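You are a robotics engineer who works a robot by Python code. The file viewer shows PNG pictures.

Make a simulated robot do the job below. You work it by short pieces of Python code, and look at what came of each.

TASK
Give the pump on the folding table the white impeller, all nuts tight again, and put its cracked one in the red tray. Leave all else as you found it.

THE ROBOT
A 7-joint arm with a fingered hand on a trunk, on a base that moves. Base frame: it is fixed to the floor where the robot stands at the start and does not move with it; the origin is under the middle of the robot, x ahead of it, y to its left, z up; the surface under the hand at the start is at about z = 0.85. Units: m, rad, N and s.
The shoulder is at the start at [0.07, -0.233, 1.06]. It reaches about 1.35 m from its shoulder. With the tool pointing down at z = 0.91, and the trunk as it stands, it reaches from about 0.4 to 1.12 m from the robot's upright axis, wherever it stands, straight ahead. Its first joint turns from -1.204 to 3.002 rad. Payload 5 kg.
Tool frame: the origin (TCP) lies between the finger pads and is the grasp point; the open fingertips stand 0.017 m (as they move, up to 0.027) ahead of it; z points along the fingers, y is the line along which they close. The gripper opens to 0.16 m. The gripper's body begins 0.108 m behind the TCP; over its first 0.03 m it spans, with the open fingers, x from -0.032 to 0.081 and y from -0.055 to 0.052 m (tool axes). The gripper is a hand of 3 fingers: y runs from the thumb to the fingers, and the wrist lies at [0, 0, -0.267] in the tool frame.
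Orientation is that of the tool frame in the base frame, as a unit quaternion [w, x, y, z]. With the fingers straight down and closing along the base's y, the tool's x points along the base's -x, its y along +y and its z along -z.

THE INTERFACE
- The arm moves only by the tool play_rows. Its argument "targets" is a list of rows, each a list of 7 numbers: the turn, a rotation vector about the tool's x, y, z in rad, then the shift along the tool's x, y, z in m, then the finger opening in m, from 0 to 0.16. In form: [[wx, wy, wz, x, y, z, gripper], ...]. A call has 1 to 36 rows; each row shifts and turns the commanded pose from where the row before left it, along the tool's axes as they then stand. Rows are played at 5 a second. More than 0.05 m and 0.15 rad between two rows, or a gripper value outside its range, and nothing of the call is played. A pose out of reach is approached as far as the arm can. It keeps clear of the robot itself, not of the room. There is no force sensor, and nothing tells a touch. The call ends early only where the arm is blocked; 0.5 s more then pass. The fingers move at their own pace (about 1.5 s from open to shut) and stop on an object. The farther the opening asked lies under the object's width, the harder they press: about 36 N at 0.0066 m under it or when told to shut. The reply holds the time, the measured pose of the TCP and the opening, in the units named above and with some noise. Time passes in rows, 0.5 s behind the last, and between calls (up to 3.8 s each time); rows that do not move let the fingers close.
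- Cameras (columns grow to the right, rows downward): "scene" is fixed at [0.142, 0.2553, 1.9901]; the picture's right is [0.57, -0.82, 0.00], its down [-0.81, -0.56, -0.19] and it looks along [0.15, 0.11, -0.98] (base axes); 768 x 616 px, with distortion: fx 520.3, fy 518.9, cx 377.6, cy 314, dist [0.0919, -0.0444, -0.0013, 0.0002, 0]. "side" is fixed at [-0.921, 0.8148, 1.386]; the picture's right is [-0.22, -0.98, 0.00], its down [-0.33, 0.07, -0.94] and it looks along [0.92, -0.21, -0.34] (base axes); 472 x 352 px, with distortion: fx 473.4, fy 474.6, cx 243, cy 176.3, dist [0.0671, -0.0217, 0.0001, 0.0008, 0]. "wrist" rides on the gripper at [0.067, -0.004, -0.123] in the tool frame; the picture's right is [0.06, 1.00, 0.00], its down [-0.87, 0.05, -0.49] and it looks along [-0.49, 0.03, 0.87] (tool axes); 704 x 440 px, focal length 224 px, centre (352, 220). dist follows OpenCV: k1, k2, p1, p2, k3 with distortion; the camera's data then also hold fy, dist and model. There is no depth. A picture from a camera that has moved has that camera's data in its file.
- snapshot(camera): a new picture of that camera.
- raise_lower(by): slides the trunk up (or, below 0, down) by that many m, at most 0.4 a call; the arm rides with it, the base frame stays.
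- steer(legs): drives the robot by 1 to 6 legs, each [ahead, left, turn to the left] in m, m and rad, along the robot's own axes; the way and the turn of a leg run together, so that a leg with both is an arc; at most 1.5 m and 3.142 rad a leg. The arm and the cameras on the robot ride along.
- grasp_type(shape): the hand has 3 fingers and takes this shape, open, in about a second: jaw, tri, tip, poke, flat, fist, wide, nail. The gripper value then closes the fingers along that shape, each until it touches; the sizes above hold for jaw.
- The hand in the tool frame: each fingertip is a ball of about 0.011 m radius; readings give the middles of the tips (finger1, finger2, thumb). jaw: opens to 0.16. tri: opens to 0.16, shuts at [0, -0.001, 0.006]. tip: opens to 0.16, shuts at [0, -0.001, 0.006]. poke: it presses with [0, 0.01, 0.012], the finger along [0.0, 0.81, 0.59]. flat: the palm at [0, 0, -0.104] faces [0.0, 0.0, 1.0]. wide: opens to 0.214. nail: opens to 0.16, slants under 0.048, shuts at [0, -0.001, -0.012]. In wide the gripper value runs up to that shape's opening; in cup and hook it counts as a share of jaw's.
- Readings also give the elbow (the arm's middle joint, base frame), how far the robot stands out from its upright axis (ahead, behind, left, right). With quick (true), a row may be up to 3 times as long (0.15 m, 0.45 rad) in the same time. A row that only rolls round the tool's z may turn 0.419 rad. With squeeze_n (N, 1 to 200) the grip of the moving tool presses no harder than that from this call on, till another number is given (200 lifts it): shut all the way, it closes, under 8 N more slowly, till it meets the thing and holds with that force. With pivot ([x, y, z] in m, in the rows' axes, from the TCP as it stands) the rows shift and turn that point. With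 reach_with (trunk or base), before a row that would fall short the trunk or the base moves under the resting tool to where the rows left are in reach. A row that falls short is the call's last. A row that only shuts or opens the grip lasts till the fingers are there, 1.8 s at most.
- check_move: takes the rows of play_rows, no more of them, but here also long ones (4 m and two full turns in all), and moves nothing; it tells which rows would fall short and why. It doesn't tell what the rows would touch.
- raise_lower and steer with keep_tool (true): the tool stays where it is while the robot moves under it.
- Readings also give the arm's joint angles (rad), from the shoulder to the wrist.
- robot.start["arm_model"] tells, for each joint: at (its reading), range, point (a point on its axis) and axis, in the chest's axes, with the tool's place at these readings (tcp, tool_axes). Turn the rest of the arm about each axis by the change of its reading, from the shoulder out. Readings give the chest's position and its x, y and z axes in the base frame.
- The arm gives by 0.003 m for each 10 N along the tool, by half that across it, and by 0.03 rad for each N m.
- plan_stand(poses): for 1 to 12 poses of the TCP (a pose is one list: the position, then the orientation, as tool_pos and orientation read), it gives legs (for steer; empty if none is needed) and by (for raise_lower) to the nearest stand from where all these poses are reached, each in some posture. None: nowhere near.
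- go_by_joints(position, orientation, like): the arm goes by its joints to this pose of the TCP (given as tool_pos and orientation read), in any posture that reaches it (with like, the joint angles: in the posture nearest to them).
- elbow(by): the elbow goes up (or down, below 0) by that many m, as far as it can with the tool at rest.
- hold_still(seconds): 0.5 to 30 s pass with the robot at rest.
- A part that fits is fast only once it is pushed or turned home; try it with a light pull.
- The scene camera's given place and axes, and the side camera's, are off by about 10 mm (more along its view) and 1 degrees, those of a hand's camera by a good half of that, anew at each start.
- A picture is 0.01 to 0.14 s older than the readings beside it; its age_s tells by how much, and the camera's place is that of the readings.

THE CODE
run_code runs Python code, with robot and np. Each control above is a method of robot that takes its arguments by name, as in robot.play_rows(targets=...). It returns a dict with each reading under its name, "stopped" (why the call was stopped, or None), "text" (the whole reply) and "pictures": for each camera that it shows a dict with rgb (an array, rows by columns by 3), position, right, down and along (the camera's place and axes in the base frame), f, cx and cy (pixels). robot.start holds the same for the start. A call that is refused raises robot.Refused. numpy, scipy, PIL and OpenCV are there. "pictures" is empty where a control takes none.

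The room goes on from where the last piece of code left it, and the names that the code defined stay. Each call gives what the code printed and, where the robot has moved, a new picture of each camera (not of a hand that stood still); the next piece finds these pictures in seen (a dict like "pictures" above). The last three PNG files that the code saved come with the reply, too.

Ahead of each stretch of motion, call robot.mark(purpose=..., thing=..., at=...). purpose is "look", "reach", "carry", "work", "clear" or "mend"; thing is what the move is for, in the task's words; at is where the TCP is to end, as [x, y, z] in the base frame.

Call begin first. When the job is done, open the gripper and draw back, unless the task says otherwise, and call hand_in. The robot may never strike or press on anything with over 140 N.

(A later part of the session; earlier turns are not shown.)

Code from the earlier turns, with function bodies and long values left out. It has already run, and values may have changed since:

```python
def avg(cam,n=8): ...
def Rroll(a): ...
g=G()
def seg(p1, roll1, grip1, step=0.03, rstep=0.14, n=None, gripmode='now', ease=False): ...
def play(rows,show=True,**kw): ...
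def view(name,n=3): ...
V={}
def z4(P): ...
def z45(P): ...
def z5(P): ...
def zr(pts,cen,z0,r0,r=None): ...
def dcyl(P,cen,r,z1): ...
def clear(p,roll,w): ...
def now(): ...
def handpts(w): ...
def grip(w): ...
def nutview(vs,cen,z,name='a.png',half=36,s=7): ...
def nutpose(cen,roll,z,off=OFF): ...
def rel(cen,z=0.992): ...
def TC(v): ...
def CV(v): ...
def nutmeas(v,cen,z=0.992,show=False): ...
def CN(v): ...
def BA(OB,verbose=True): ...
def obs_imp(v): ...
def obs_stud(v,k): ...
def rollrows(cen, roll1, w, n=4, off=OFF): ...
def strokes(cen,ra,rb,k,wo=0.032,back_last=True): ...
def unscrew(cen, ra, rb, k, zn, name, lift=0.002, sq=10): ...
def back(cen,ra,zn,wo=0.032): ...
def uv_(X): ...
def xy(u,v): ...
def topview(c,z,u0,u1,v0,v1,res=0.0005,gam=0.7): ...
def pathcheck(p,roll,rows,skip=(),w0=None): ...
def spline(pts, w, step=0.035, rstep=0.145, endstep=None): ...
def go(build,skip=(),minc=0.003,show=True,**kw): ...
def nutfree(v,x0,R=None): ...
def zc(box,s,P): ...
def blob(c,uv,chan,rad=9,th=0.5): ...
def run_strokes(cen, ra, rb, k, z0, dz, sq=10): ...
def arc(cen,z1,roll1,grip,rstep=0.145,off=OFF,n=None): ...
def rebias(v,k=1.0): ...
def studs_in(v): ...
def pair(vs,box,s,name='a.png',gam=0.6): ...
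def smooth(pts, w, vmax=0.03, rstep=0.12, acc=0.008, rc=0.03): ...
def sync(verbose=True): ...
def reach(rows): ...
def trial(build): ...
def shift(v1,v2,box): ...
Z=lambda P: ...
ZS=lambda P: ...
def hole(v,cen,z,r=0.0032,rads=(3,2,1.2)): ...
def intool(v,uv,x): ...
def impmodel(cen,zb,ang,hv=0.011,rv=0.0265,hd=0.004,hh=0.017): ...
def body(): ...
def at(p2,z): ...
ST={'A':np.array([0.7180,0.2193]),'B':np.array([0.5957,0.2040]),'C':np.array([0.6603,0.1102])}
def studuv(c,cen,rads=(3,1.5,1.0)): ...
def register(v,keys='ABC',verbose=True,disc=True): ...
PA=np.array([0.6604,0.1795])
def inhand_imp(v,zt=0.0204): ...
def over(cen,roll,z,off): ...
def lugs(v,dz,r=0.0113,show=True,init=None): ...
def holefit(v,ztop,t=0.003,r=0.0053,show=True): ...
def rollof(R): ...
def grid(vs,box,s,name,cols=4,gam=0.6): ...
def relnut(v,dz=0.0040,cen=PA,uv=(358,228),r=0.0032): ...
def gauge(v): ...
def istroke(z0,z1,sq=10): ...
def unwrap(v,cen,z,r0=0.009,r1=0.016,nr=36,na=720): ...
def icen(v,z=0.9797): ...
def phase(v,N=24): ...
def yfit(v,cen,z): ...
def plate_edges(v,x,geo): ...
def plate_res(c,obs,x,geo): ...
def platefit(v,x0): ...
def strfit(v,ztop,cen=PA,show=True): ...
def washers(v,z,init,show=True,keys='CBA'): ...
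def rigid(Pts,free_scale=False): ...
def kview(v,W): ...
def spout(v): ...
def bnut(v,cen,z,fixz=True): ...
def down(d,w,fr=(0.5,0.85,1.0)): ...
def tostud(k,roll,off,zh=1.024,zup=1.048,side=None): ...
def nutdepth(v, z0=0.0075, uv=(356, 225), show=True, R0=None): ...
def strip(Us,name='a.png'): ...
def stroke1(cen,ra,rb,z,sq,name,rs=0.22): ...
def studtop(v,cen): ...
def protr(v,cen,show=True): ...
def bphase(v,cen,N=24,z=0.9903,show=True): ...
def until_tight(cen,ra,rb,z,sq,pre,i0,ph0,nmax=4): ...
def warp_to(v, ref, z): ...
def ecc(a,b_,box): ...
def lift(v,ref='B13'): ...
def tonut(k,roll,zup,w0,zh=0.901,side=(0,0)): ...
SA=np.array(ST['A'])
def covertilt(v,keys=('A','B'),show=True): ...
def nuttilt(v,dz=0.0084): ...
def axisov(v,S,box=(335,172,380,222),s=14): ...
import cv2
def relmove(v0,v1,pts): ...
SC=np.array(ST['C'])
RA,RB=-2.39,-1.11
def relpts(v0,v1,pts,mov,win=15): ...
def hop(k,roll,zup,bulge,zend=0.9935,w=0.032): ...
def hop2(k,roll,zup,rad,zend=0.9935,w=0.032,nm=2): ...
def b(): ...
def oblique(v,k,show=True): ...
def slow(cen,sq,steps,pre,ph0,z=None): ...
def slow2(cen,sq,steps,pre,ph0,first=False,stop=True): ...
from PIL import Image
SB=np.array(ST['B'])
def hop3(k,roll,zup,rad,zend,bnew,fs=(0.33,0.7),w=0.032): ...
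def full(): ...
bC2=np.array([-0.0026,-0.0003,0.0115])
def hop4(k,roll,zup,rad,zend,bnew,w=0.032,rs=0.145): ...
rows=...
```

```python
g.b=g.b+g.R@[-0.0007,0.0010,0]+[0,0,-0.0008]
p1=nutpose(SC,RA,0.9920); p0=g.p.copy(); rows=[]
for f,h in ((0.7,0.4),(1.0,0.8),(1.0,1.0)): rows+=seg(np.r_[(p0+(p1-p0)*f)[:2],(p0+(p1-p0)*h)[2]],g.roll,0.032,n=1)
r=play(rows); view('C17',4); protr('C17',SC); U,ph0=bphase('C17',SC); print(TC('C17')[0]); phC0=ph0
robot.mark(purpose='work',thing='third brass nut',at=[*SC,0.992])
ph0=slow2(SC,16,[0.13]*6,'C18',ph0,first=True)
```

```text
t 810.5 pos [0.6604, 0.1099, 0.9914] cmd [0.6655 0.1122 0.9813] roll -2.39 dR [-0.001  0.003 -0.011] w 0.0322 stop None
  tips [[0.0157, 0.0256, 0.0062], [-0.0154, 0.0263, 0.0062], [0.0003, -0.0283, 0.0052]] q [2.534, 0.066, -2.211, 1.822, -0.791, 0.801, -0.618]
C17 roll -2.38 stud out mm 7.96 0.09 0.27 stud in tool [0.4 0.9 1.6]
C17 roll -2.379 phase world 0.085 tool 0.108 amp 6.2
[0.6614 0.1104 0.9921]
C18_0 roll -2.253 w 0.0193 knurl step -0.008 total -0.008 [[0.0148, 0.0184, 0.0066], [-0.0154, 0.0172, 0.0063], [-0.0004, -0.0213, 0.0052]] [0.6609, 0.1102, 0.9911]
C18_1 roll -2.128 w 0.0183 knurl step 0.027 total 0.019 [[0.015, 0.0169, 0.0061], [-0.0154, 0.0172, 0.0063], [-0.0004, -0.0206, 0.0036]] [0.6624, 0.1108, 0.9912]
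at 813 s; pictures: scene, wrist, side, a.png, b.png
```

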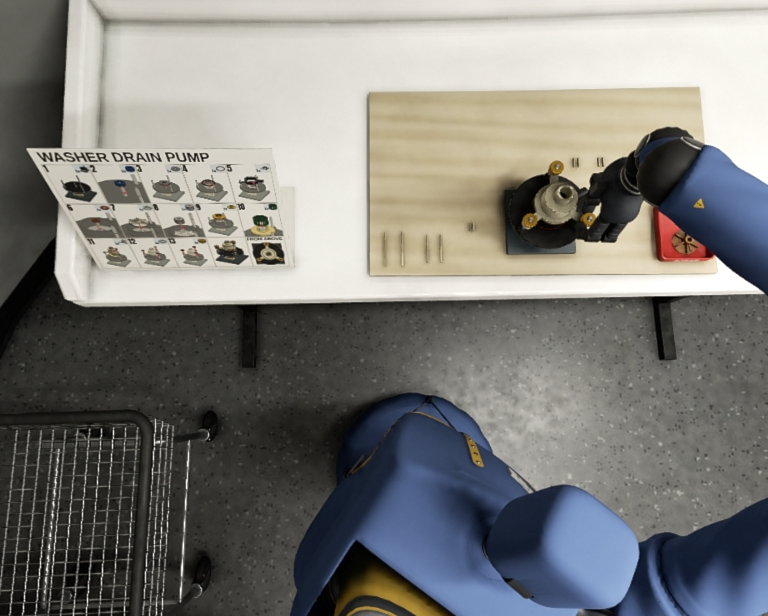

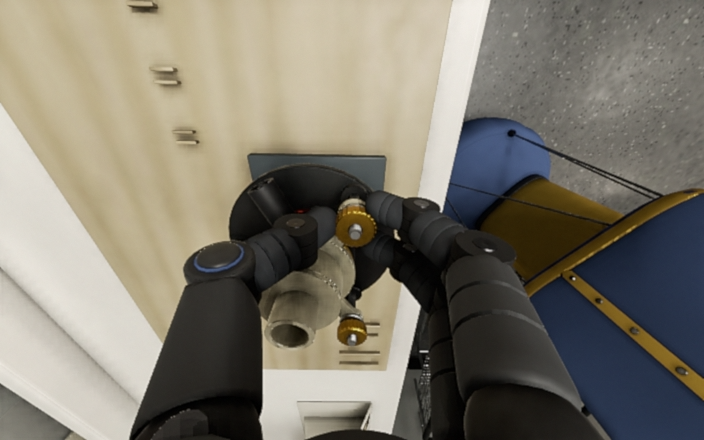

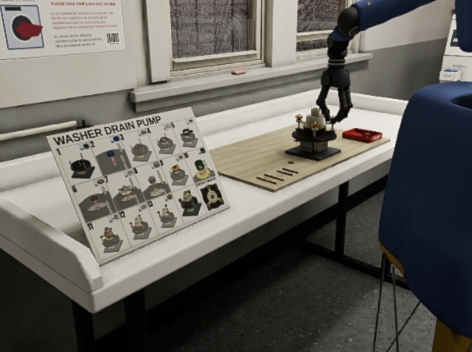

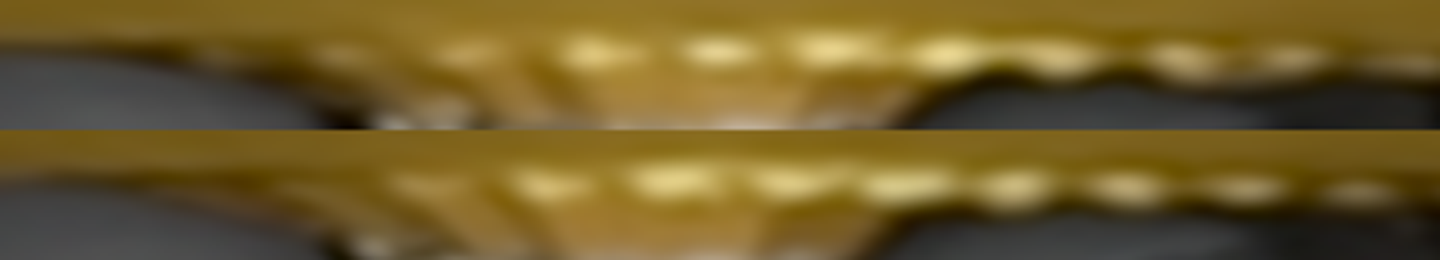

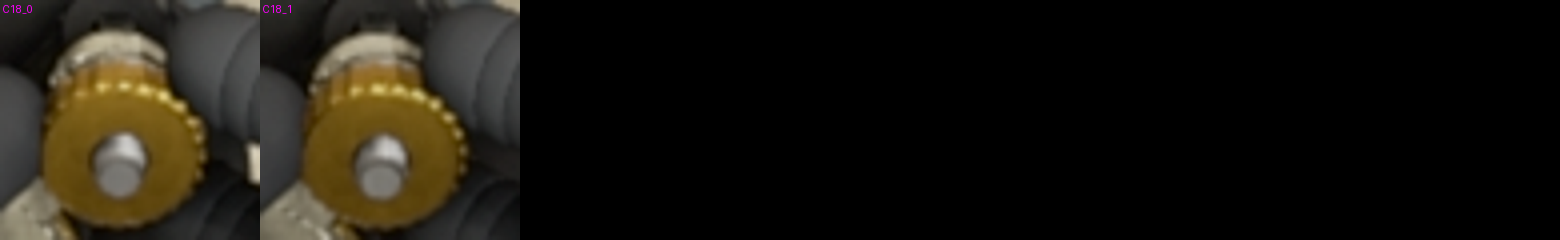

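```python
ph0=slow2(SC,16,[0.13]*3,'C19',ph0,first=False)
```

```text
C19_0 roll -1.996 w 0.0183 knurl step 0.072 total 0.072 [[0.0148, 0.0168, 0.0052], [-0.0154, 0.0172, 0.0063], [-0.0004, -0.0206, 0.0036]] [0.6629, 0.1103, 0.9912]
C19_1 roll -1.863 w 0.0183 knurl step 0.006 total 0.078 [[0.0147, 0.0161, 0.0047], [-0.0145, 0.0179, 0.0056], [-0.0004, -0.0206, 0.0036]] [0.6625, 0.108, 0.9917]
C19_2 roll -1.732 w 0.0182 knurl step 0.018 total 0.096 [[0.015, 0.015, 0.0041], [-0.0144, 0.019, 0.0065], [-0.0004, -0.0206, 0.0036]] [0.6625, 0.1075, 0.9921]
at 815 s; pictures: scene, wrist, side, a.png, b.png
```

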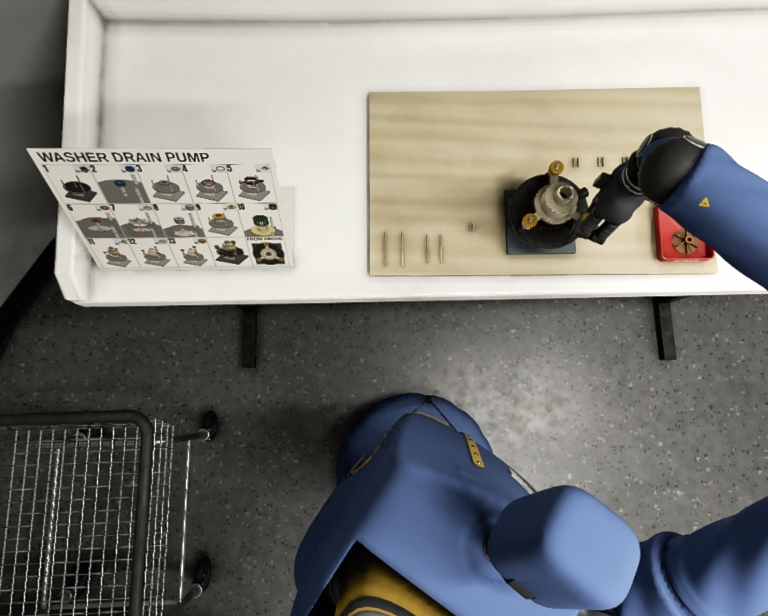

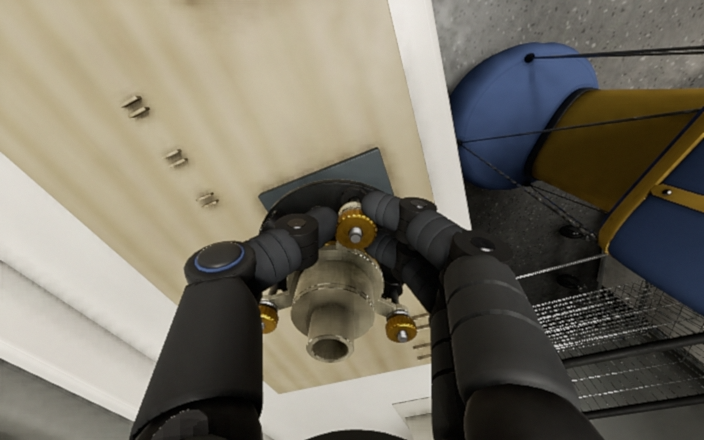

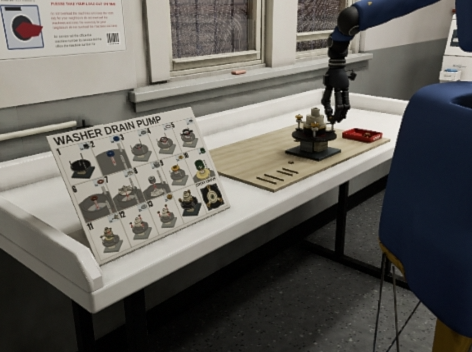

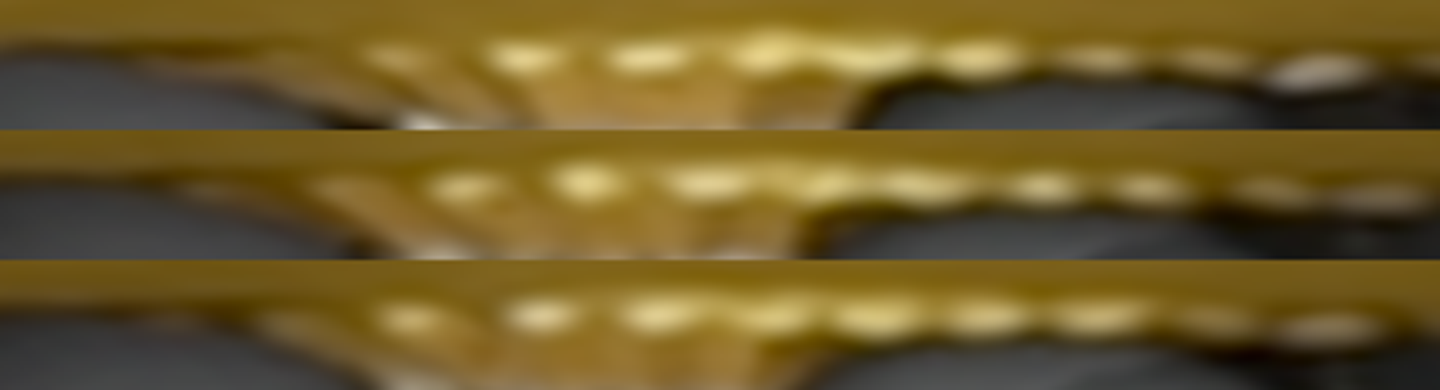

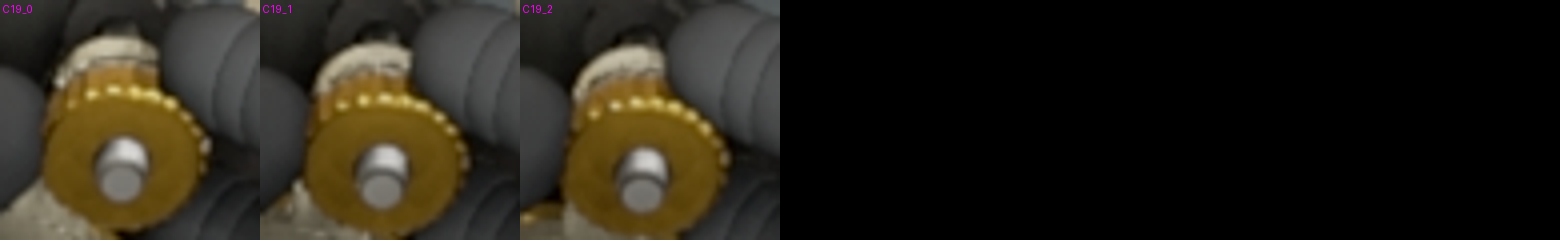

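```python
robot.mark(purpose='clear',thing='third brass nut',at=[*SC,1.03])
r=play(grip(0.032)); view('C20',4); U,phC=bphase('C20',SC); print('net turn mod rib',(phC-phC0)%0.2618)
robot.mark(purpose='reach',thing='second brass nut',at=[*SA,0.992])
bA=np.array([-0.0018,-0.0010,0.0112])
r=go(lambda: hop3('A',-1.03,1.052,0.087,1.014,bA,fs=(0.33,0.72))[1:],skip=('lugA','lugC','flange','nC'),minc=0.0025)
g.b=bA.copy()
view('A20',4); print(TC('A20')[0],g.p+g.b); _,dd=protr('A20',SA); bphase('A20',SA); covertilt('A20'); oblique('A20','B'); oblique('A15','B')
```

```text
t 815.9 pos [0.6616, 0.1108, 0.992] cmd [0.6661 0.1111 0.9813] roll -1.74 dR [ 0.001  0.002 -0.006] w 0.0324 stop None
  tips [[0.0151, 0.0287, 0.0057], [-0.0144, 0.0257, 0.0058], [-0.0001, -0.0278, 0.0048]] q [2.468, 0.105, -2.124, 1.81, -0.922, 0.766, -0.023]
C20 roll -1.733 phase world 0.195 tool 0.095 amp 5.9
net turn mod rib 0.10942189775396349
rows 13 clearance (np.float64(0.0054), 'dome', 12)
t 818.9 pos [0.719, 0.2185, 1.0146] cmd [0.7214 0.2194 1.0028] roll -1.03 dR [-0.002 -0.001 -0.013] w 0.0321 stop None
  tips [[0.0146, 0.0267, 0.0073], [-0.0144, 0.0257, 0.0058], [-0.0001, -0.0278, 0.0048]] q [2.363, -0.075, -2.039, 1.475, -1.119, 0.831, 0.536]
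[0.7188 0.2184 1.0144] [0.7196 0.2184 1.014 ]
A20 roll -1.02 stud out mm 9.45 0.13 0.08 stud in tool [-0.5  0.8 23.9]
A20 roll -1.016 phase world 0.126 tool 0.094 amp 6.1
A20 shift [-0.6  0.   0.2] spout [ 1.05 -0.88] 11.39 0.05 50 flange [-1.6   0.05] 43.9 0.48 55
A20 B view 35 deg hole edge 7.33 far rim 7.15 err 0.08 0.42 0.21
A15 B view 35 deg hole edge 7.03 far rim 6.76 err 0.07 0.41 0.21
at 819 s; pictures: scene, wrist, side
```

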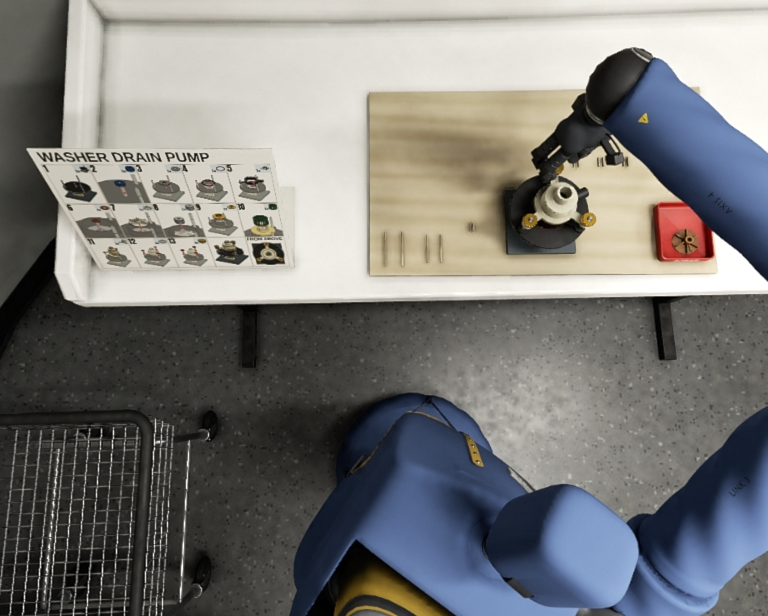

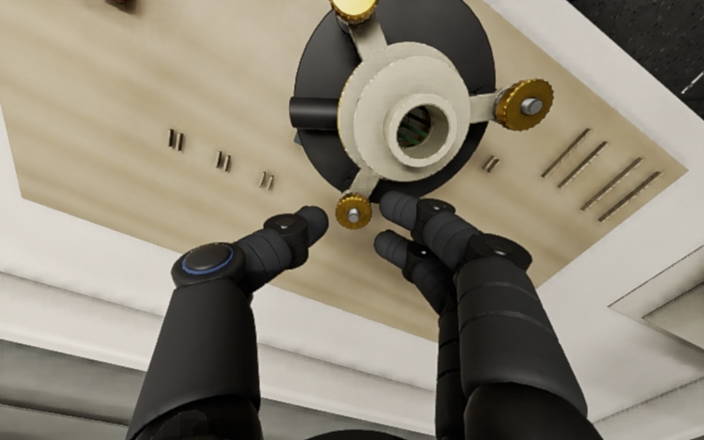

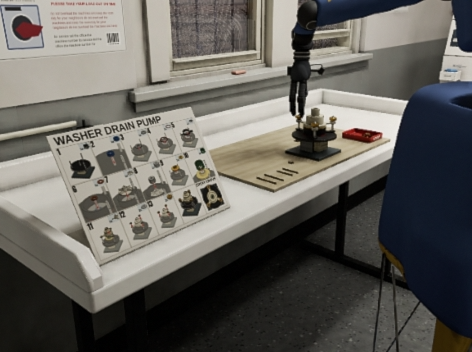

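```python
g.b=g.b+g.R@[0.0004,0.0011,0]+[0,0,0.0002]
p1=nutpose(SA,-1.03,0.9918); p0=g.p.copy(); rows=[]
for f,h in ((0.7,0.4),(1.0,0.8),(1.0,1.0)): rows+=seg(np.r_[(p0+(p1-p0)*f)[:2],(p0+(p1-p0)*h)[2]],g.roll,0.032,n=1)
r=play(rows); view('A21',4); protr('A21',SA); U,ph0=bphase('A21',SA); print(TC('A21')[0]); phA0=ph0
robot.mark(purpose='work',thing='second brass nut',at=[*SA,0.992])
ph0=slow2(SA,16,[0.13]*5,'A22',ph0,first=True,stop=False)
```

```text
t 819.8 pos [0.7194, 0.218, 0.9936] cmd [0.7225 0.2192 0.9804] roll -1.03 dR [-0.001  0.002 -0.013] w 0.0321 stop None
  tips [[0.0146, 0.0267, 0.0073], [-0.0144, 0.0257, 0.0058], [-0.0001, -0.0278, 0.0048]] q [2.335, -0.072, -2.035, 1.494, -1.108, 0.796, 0.553]
A21 roll -1.02 stud out mm 8.67 0.09 0.12 stud in tool [-0.7  1.3  2.6]
A21 roll -1.016 phase world 0.115 tool 0.084 amp 7.2
[0.7196 0.2172 0.9931]
A22_0 roll -0.891 w 0.0196 knurl step -0.04 total -0.04 [[0.015, 0.019, 0.0047], [-0.0153, 0.0159, 0.0064], [-0.0001, -0.022, 0.0044]] [0.7208, 0.2177, 0.9939]
A22_1 roll -0.76 w 0.0162 knurl step 0.092 total 0.052 [[0.0147, 0.0147, 0.0049], [-0.0152, 0.0112, 0.0049], [-0.0004, -0.017, 0.0019]] [0.7227, 0.2184, 0.9944]
A22_2 roll -0.628 w 0.0151 knurl step -0.014 total 0.037 [[0.0146, 0.0155, 0.0048], [-0.0146, 0.0093, 0.0048], [0.0001, -0.017, 0.003]] [0.7211, 0.2187, 0.993]
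A22_3 roll -0.504 w 0.0131 knurl step 0.187 total 0.225 [[0.0146, 0.0155, 0.0048], [-0.0149, 0.0078, 0.0044], [0.0003, -0.0159, 0.0027]] [0.7211, 0.2185, 0.9925]
A22_4 roll -0.37 w 0.0113 knurl step 0.146 total 0.371 [[0.0151, 0.0153, 0.0062], [-0.015, 0.0052, 0.0041], [0.0003, -0.0159, 0.0027]] [0.7225, 0.2174, 0.9923]
at 824 s; pictures: scene, wrist, side, a.png, b.png
```

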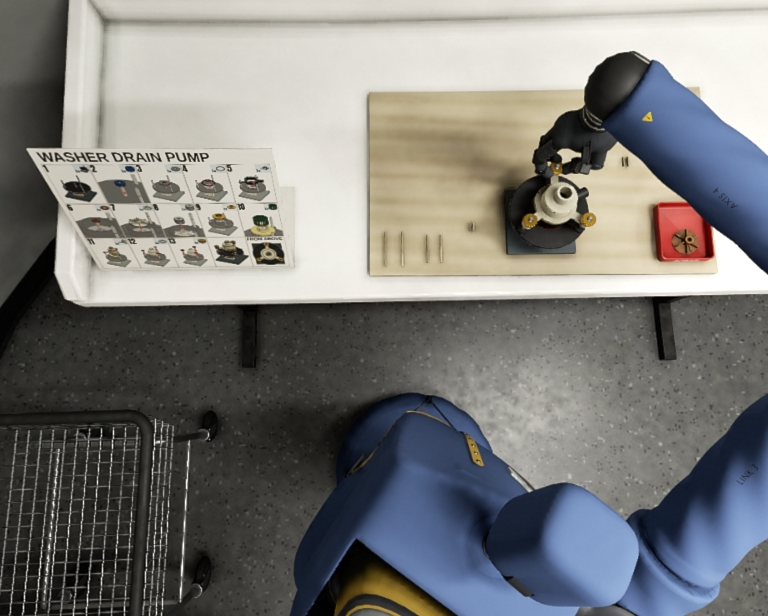

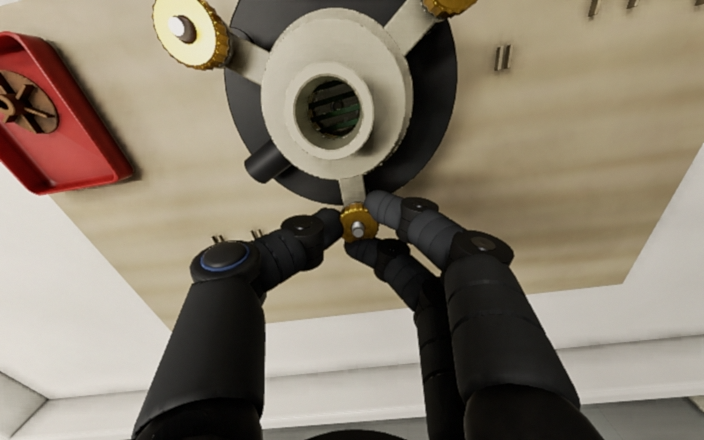

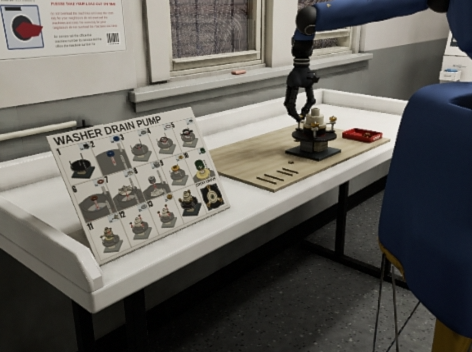

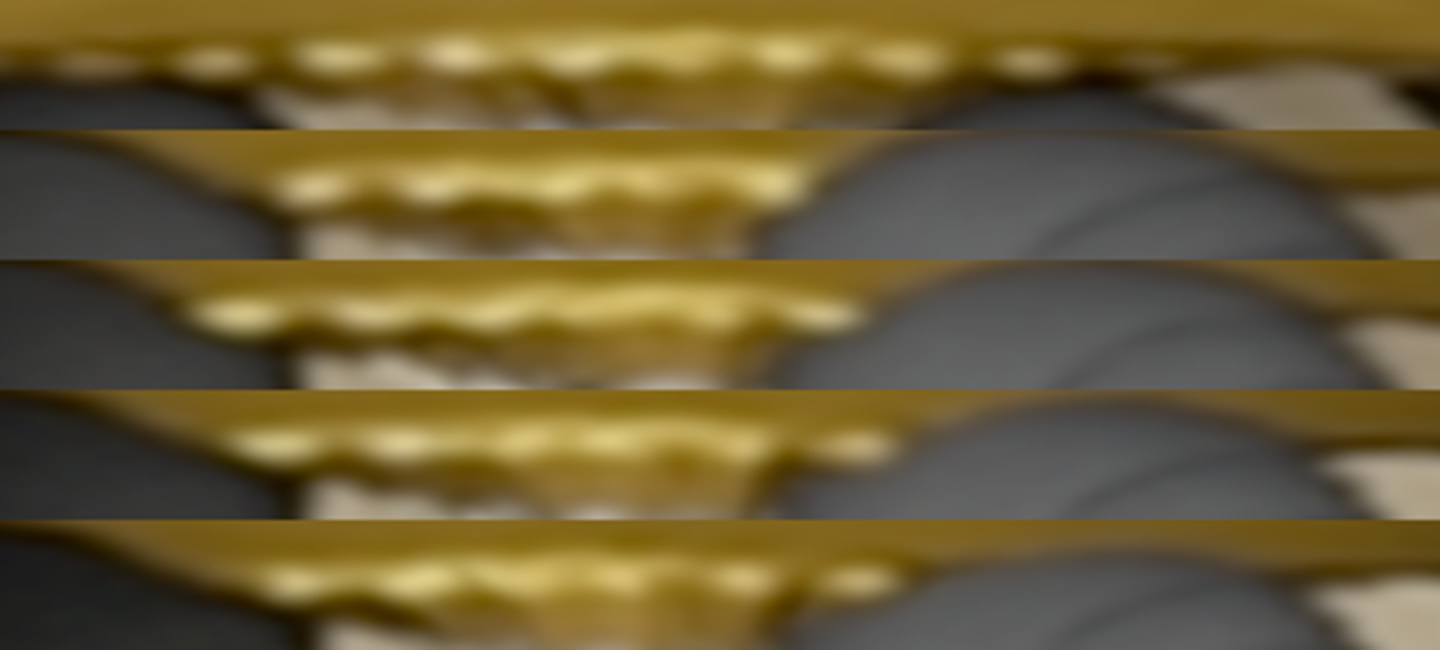

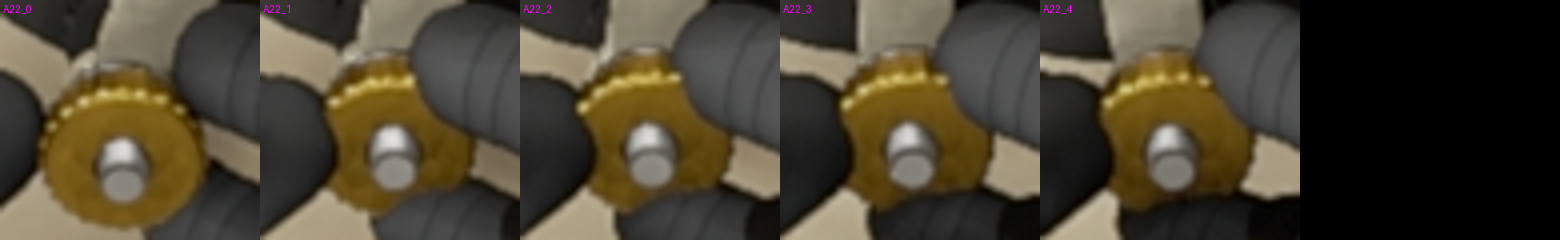

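```python
robot.mark(purpose='clear',thing='second brass nut',at=[0.76,0.24,1.13])
r=play(grip(0.032)); view('A23',4); protr('A23',SA); U,phA=bphase('A23',SA); print('net turn mod rib',(phA-phA0)%0.2618, TC('A23')[0])
oblique('A23','C'); covertilt('A23',('A','C'))
grid(['A21','A22_4','A23'],(320,175,395,255),7,'b.png',3,0.8)
```

```text
t 825.6 pos [0.72, 0.2162, 0.9922] cmd [0.7216 0.2183 0.9804] roll -0.38 dR [ 0.001  0.004 -0.01 ] w 0.0344 stop None
  tips [[0.0159, 0.0262, 0.0065], [-0.0149, 0.0286, 0.0064], [-0.0001, -0.0278, 0.0045]] q [2.274, -0.049, -1.948, 1.473, -1.234, 0.737, 1.141]
A23 roll -0.37 stud out mm 8.91 0.06 0.26 stud in tool [-0.7  3.4  1.4]
A23 roll -0.37 phase world 0.248 tool 0.095 amp 5.9
net turn mod rib 0.1333997667809671 [0.7199 0.2163 0.9919]
Traceback (most recent call last):
  File "code244", line 3, in <module>
    oblique('A23','C'); covertilt('A23',('A','C'))
    ~~~~~~~^^^^^^^^^^^
  File "code226", line 11, in oblique
    s,e,n=best
    ^^^^^
TypeError: cannot unpack non-iterable NoneType object
at 826 s; pictures: scene, wrist, side
```

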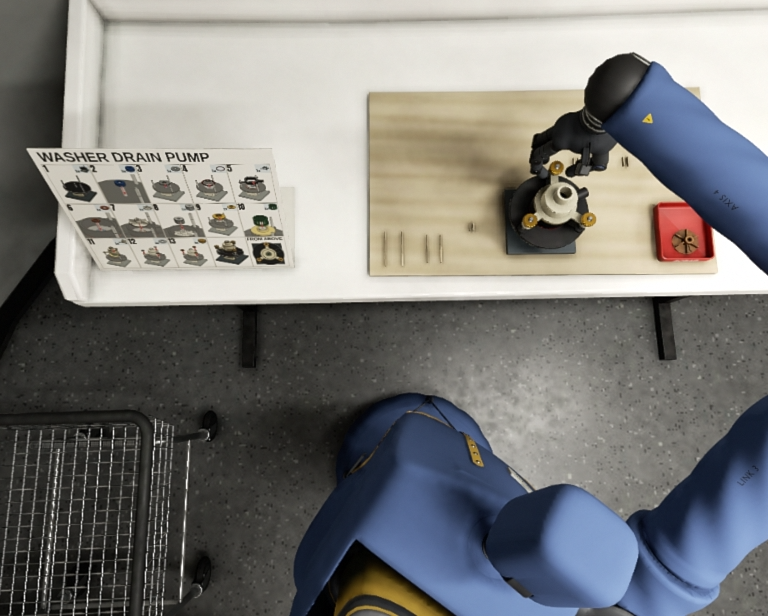

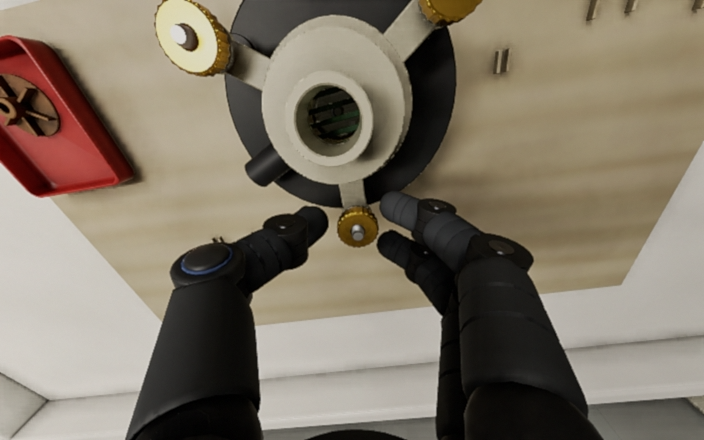

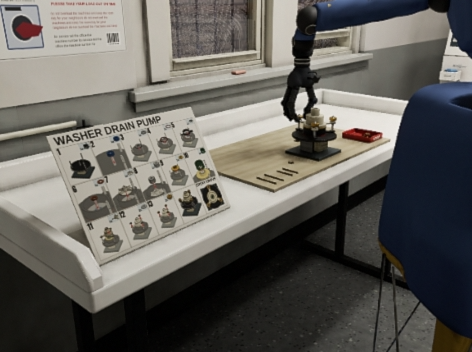

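```python
robot.mark(purpose='clear',thing='pump',at=[0.765,0.24,1.16])
def b():
    p0=g.p.copy(); rows=smooth([(p0+[0,0,0.05],g.roll),(at(np.array([0.765,0.24]),1.16),g.roll)],0.032,vmax=0.035,rstep=0.14,acc=0.008)
    R=Rroll(g.roll); z=p0[2]+g.b[2]
    for row in rows:
        z+=(R@np.array(row[3:6]))[2]; row[6]=float(np.interp(z,[1.05,1.15],[0.032,0.10]))
    g.grip=rows[-1][6]; return rows
r=go(b,skip=('lugA','flange','nA'),minc=0.0025)
view('end',4); sc=avg('scene',4); sd=avg('side',4)
im=np.uint8(sc['rgb'][130:300,470:740]); a=cv2.resize(im,None,fx=4,fy=4,interpolation=cv2.INTER_CUBIC)
im0=np.uint8(robot.start['pictures']['scene']['rgb'][130:300,470:740]); a0=cv2.resize(im0,None,fx=4,fy=4,interpolation=cv2.INTER_CUBIC)
Image.fromarray(np.vstack([a0,a])).save('a.png')
Image.fromarray(np.hstack([robot.start['pictures']['scene']['rgb'],np.uint8(sc['rgb'])])).save('b.png')
s0=robot.start['pictures']['side']['rgb'][95:175,270:395]; s1=np.uint8(sd['rgb'][95:175,270:395])
Image.fromarray(np.hstack([cv2.resize(s,None,fx=6,fy=6,interpolation=cv2.INTER_CUBIC) for s in (s0,s1)])).save('c.png')
```

```text
rows 10 clearance (np.float64(0.0141), 'A', 0)
t 828.9 pos [0.7651, 0.2371, 1.1612] cmd [0.7679 0.2408 1.1486] roll -0.38 dR [-0.001  0.004 -0.01 ] w 0.0987 stop None
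  tips [[0.0157, 0.0597, 0.0061], [-0.0145, 0.0595, 0.0061], [-0.0004, -0.0618, 0.0046]] q [2.459, -0.257, -2.178, 1.035, -1.415, 1.145, 0.723]
at 829 s; pictures: scene, wrist, side, a.png, b.png, c.png
```

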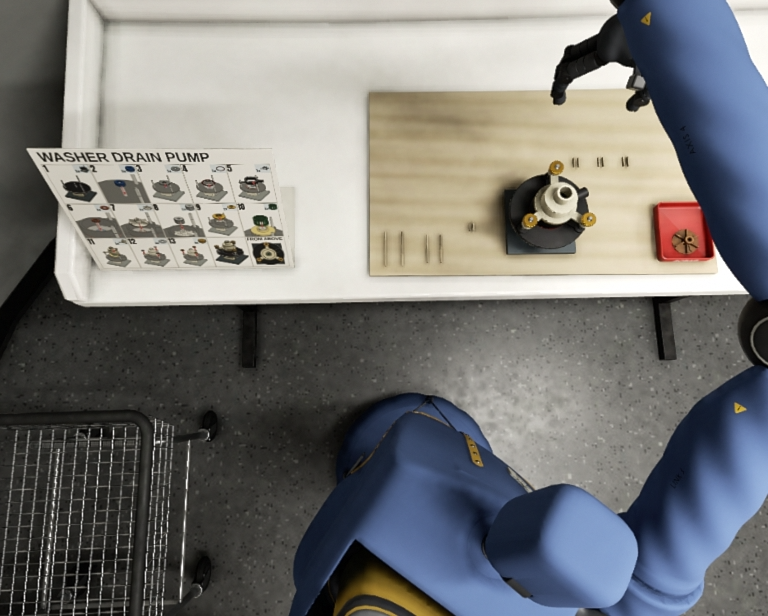

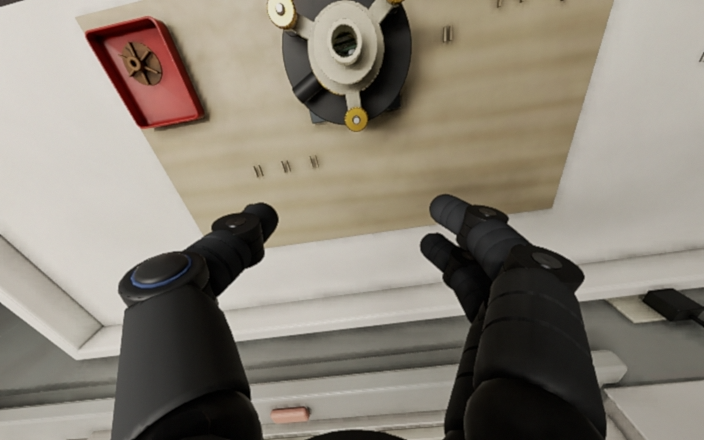

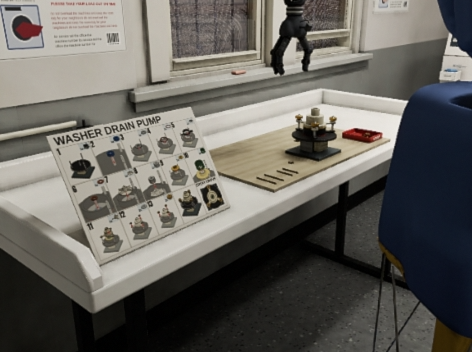

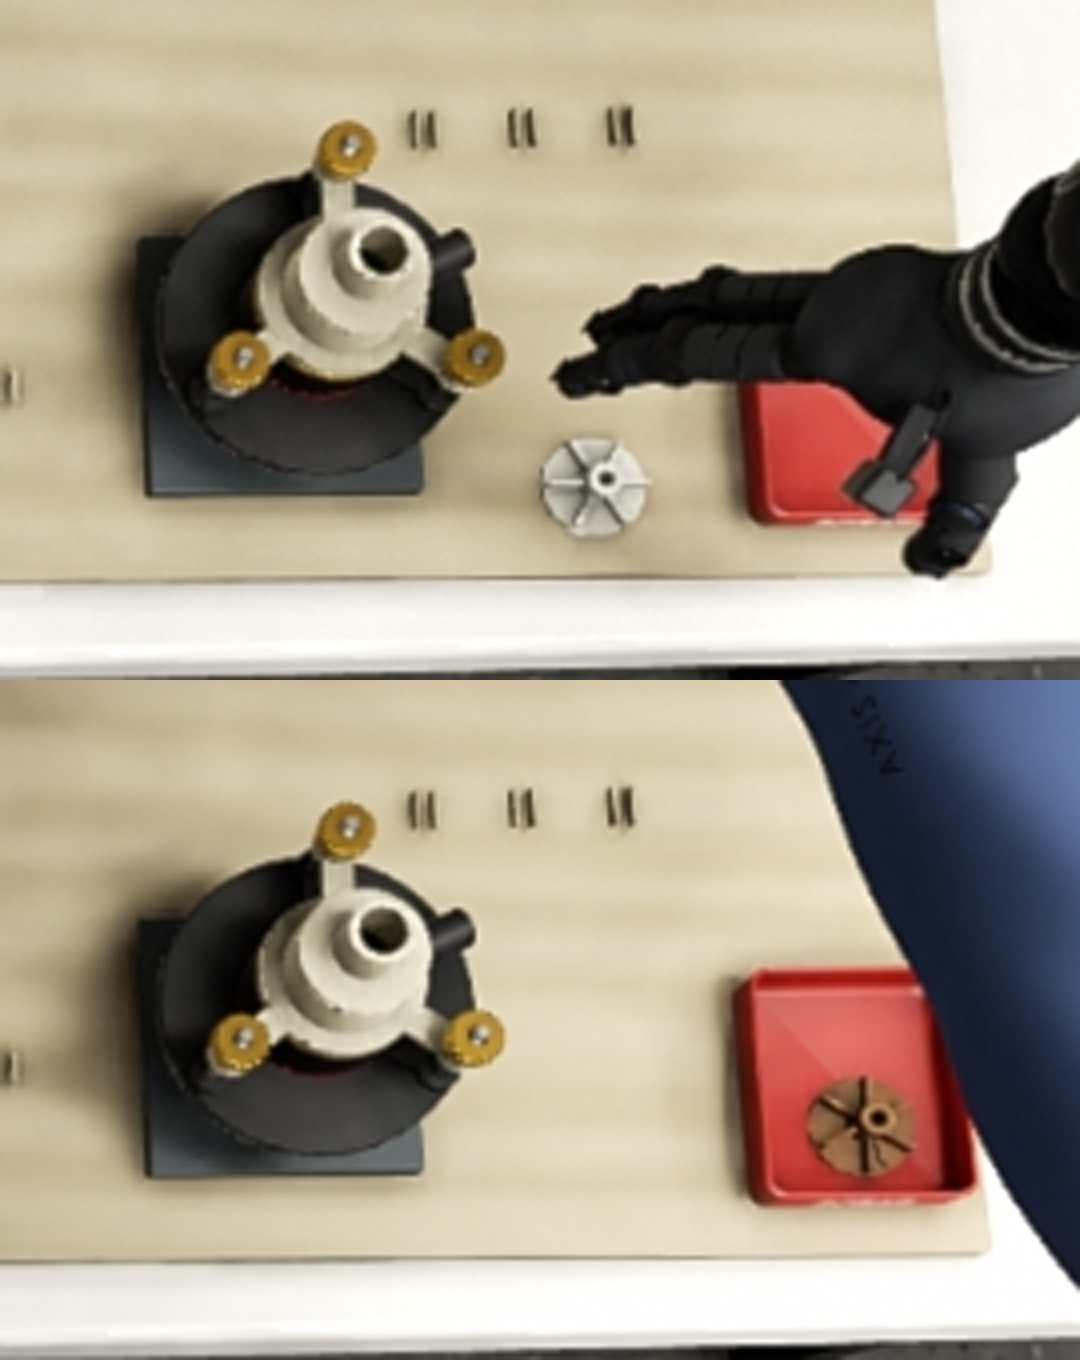

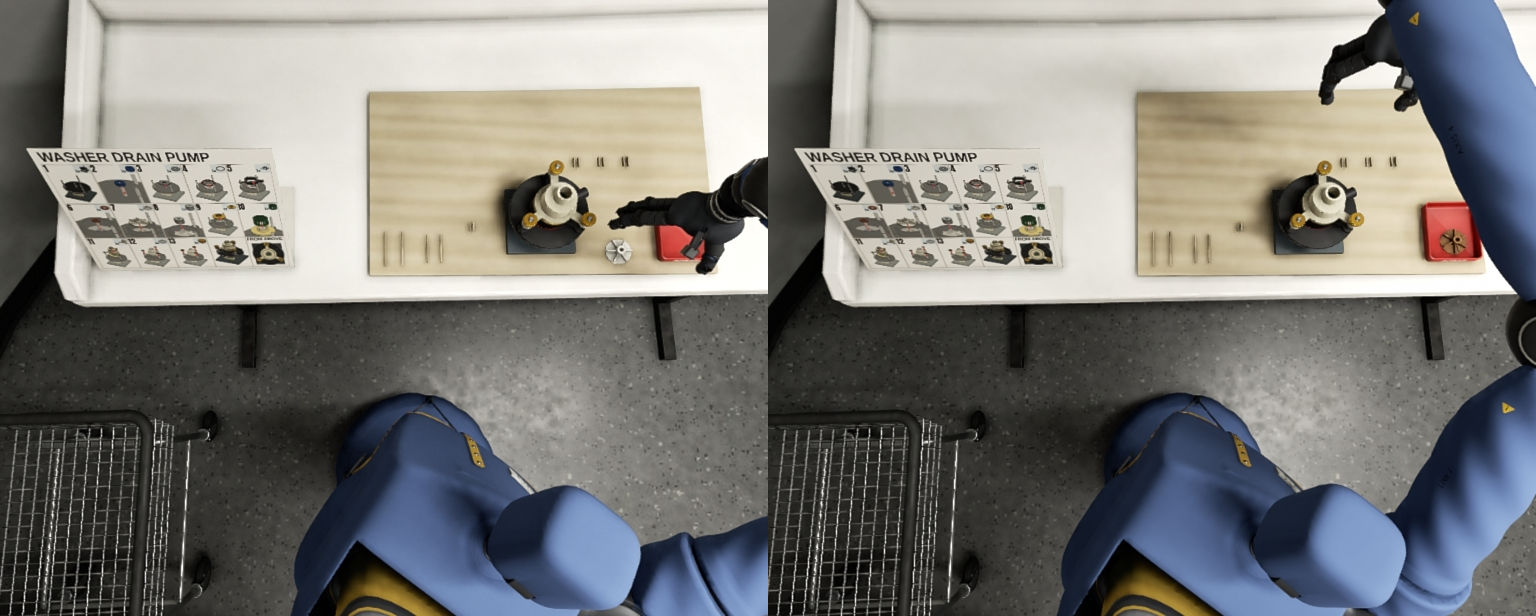

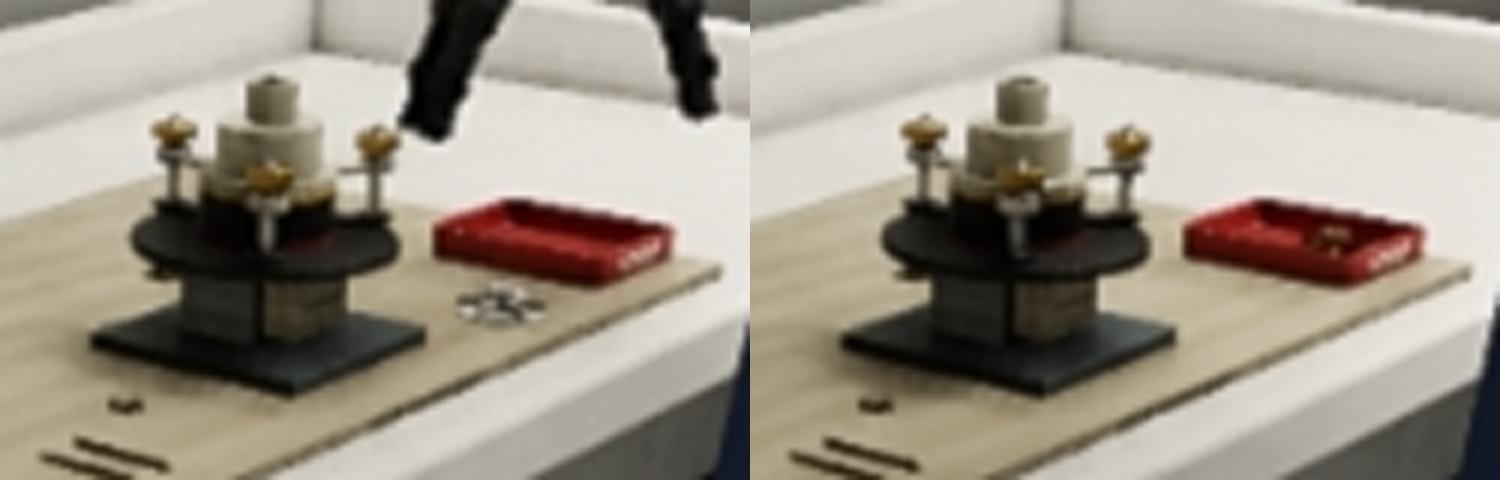

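```python
sc=avg('scene',4); s0=robot.start['pictures']['scene']['rgb']
box=(slice(150,265),slice(495,610))
a=[cv2.resize(np.uint8(255*(np.asarray(i,float)[box]/255.)**0.75),None,fx=7,fy=7,interpolation=cv2.INTER_CUBIC) for i in (s0,sc['rgb'])]
Image.fromarray(np.hstack(a)).save('a.png')
print(g.last['tool_pos'],g.last['gripper_width'])
```

```text
[0.7651, 0.2371, 1.1612] 0.0987
at 829 s; pictures: a.png
```

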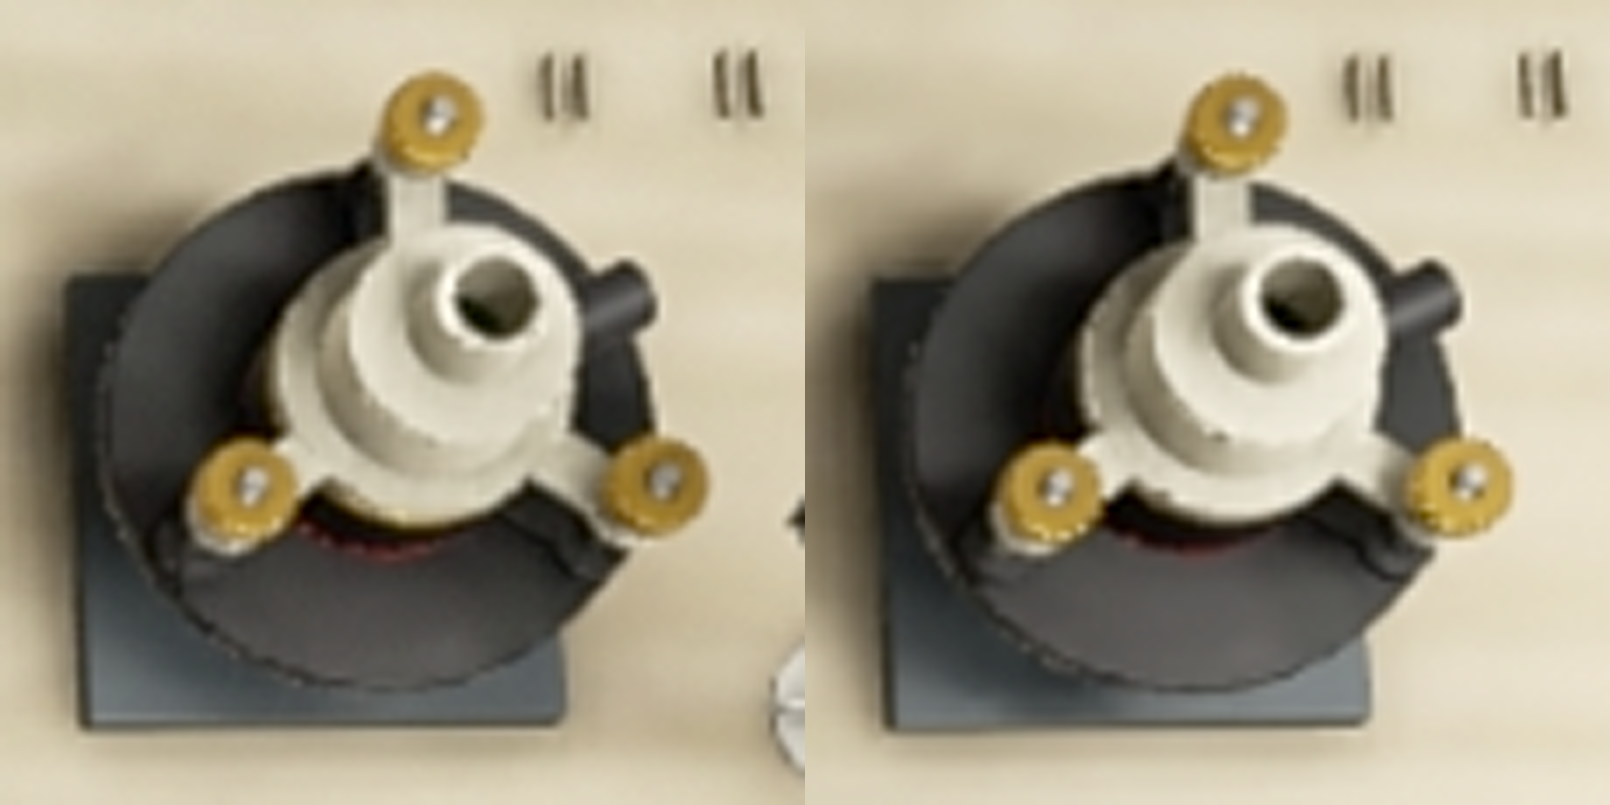

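```python
def zoom(v,box,s):
    x0,y0,x1,y1=box; im=np.uint8(255*(np.asarray(V[v]['rgb'],float)[y0:y1,x0:x1]/255.)**0.6); im=cv2.resize(im,None,fx=s,fy=s,interpolation=cv2.INTER_CUBIC); cv2.putText(im,v,(5,20),0,0.7,(255,0,255),2); return im
rows=[]
for a,b,box in (('c14','C5',(235,160,355,235)),('b2','B25',(235,165,355,240)),('b1','B24_9',(290,215,410,290))):
    print(a,TC(a)[0].round(4),round(rollof(TC(a)[1]),2),b,TC(b)[0].round(4),round(rollof(TC(b)[1]),2))
    rows.append(np.hstack([zoom(a,box,6),zoom(b,box,6)]))
Image.fromarray(np.vstack(rows)).save('a.png')
```

```text
c14 [0.6624 0.1109 1.0272] -2.44 C5 [0.6627 0.1123 1.0194] -2.43
b2 [0.5957 0.202  0.9939] -0.5 B25 [0.5958 0.2007 0.992 ] -0.5
b1 [0.5939 0.2032 0.9951] 0.78 B24_9 [0.594  0.2004 0.9931] 0.8
at 829 s; pictures: a.png
```

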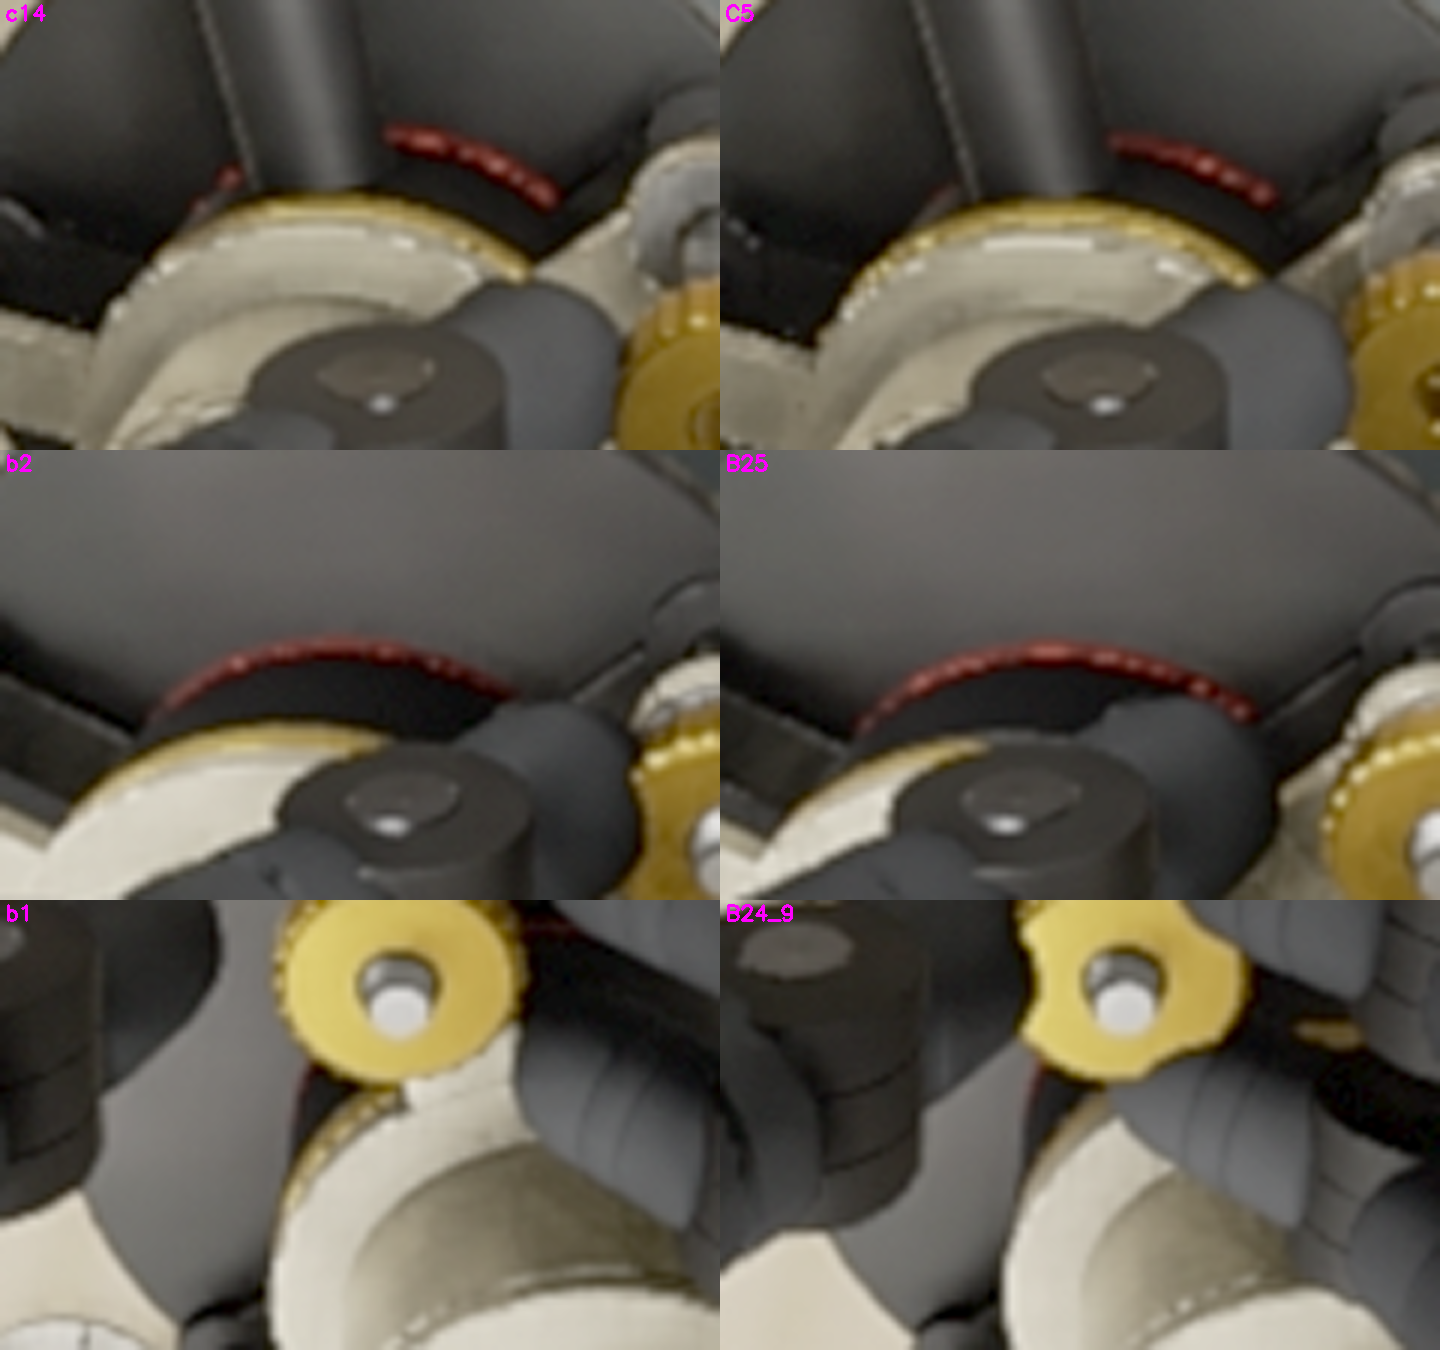

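Request:
hand_in()

```text
Handed in.
```

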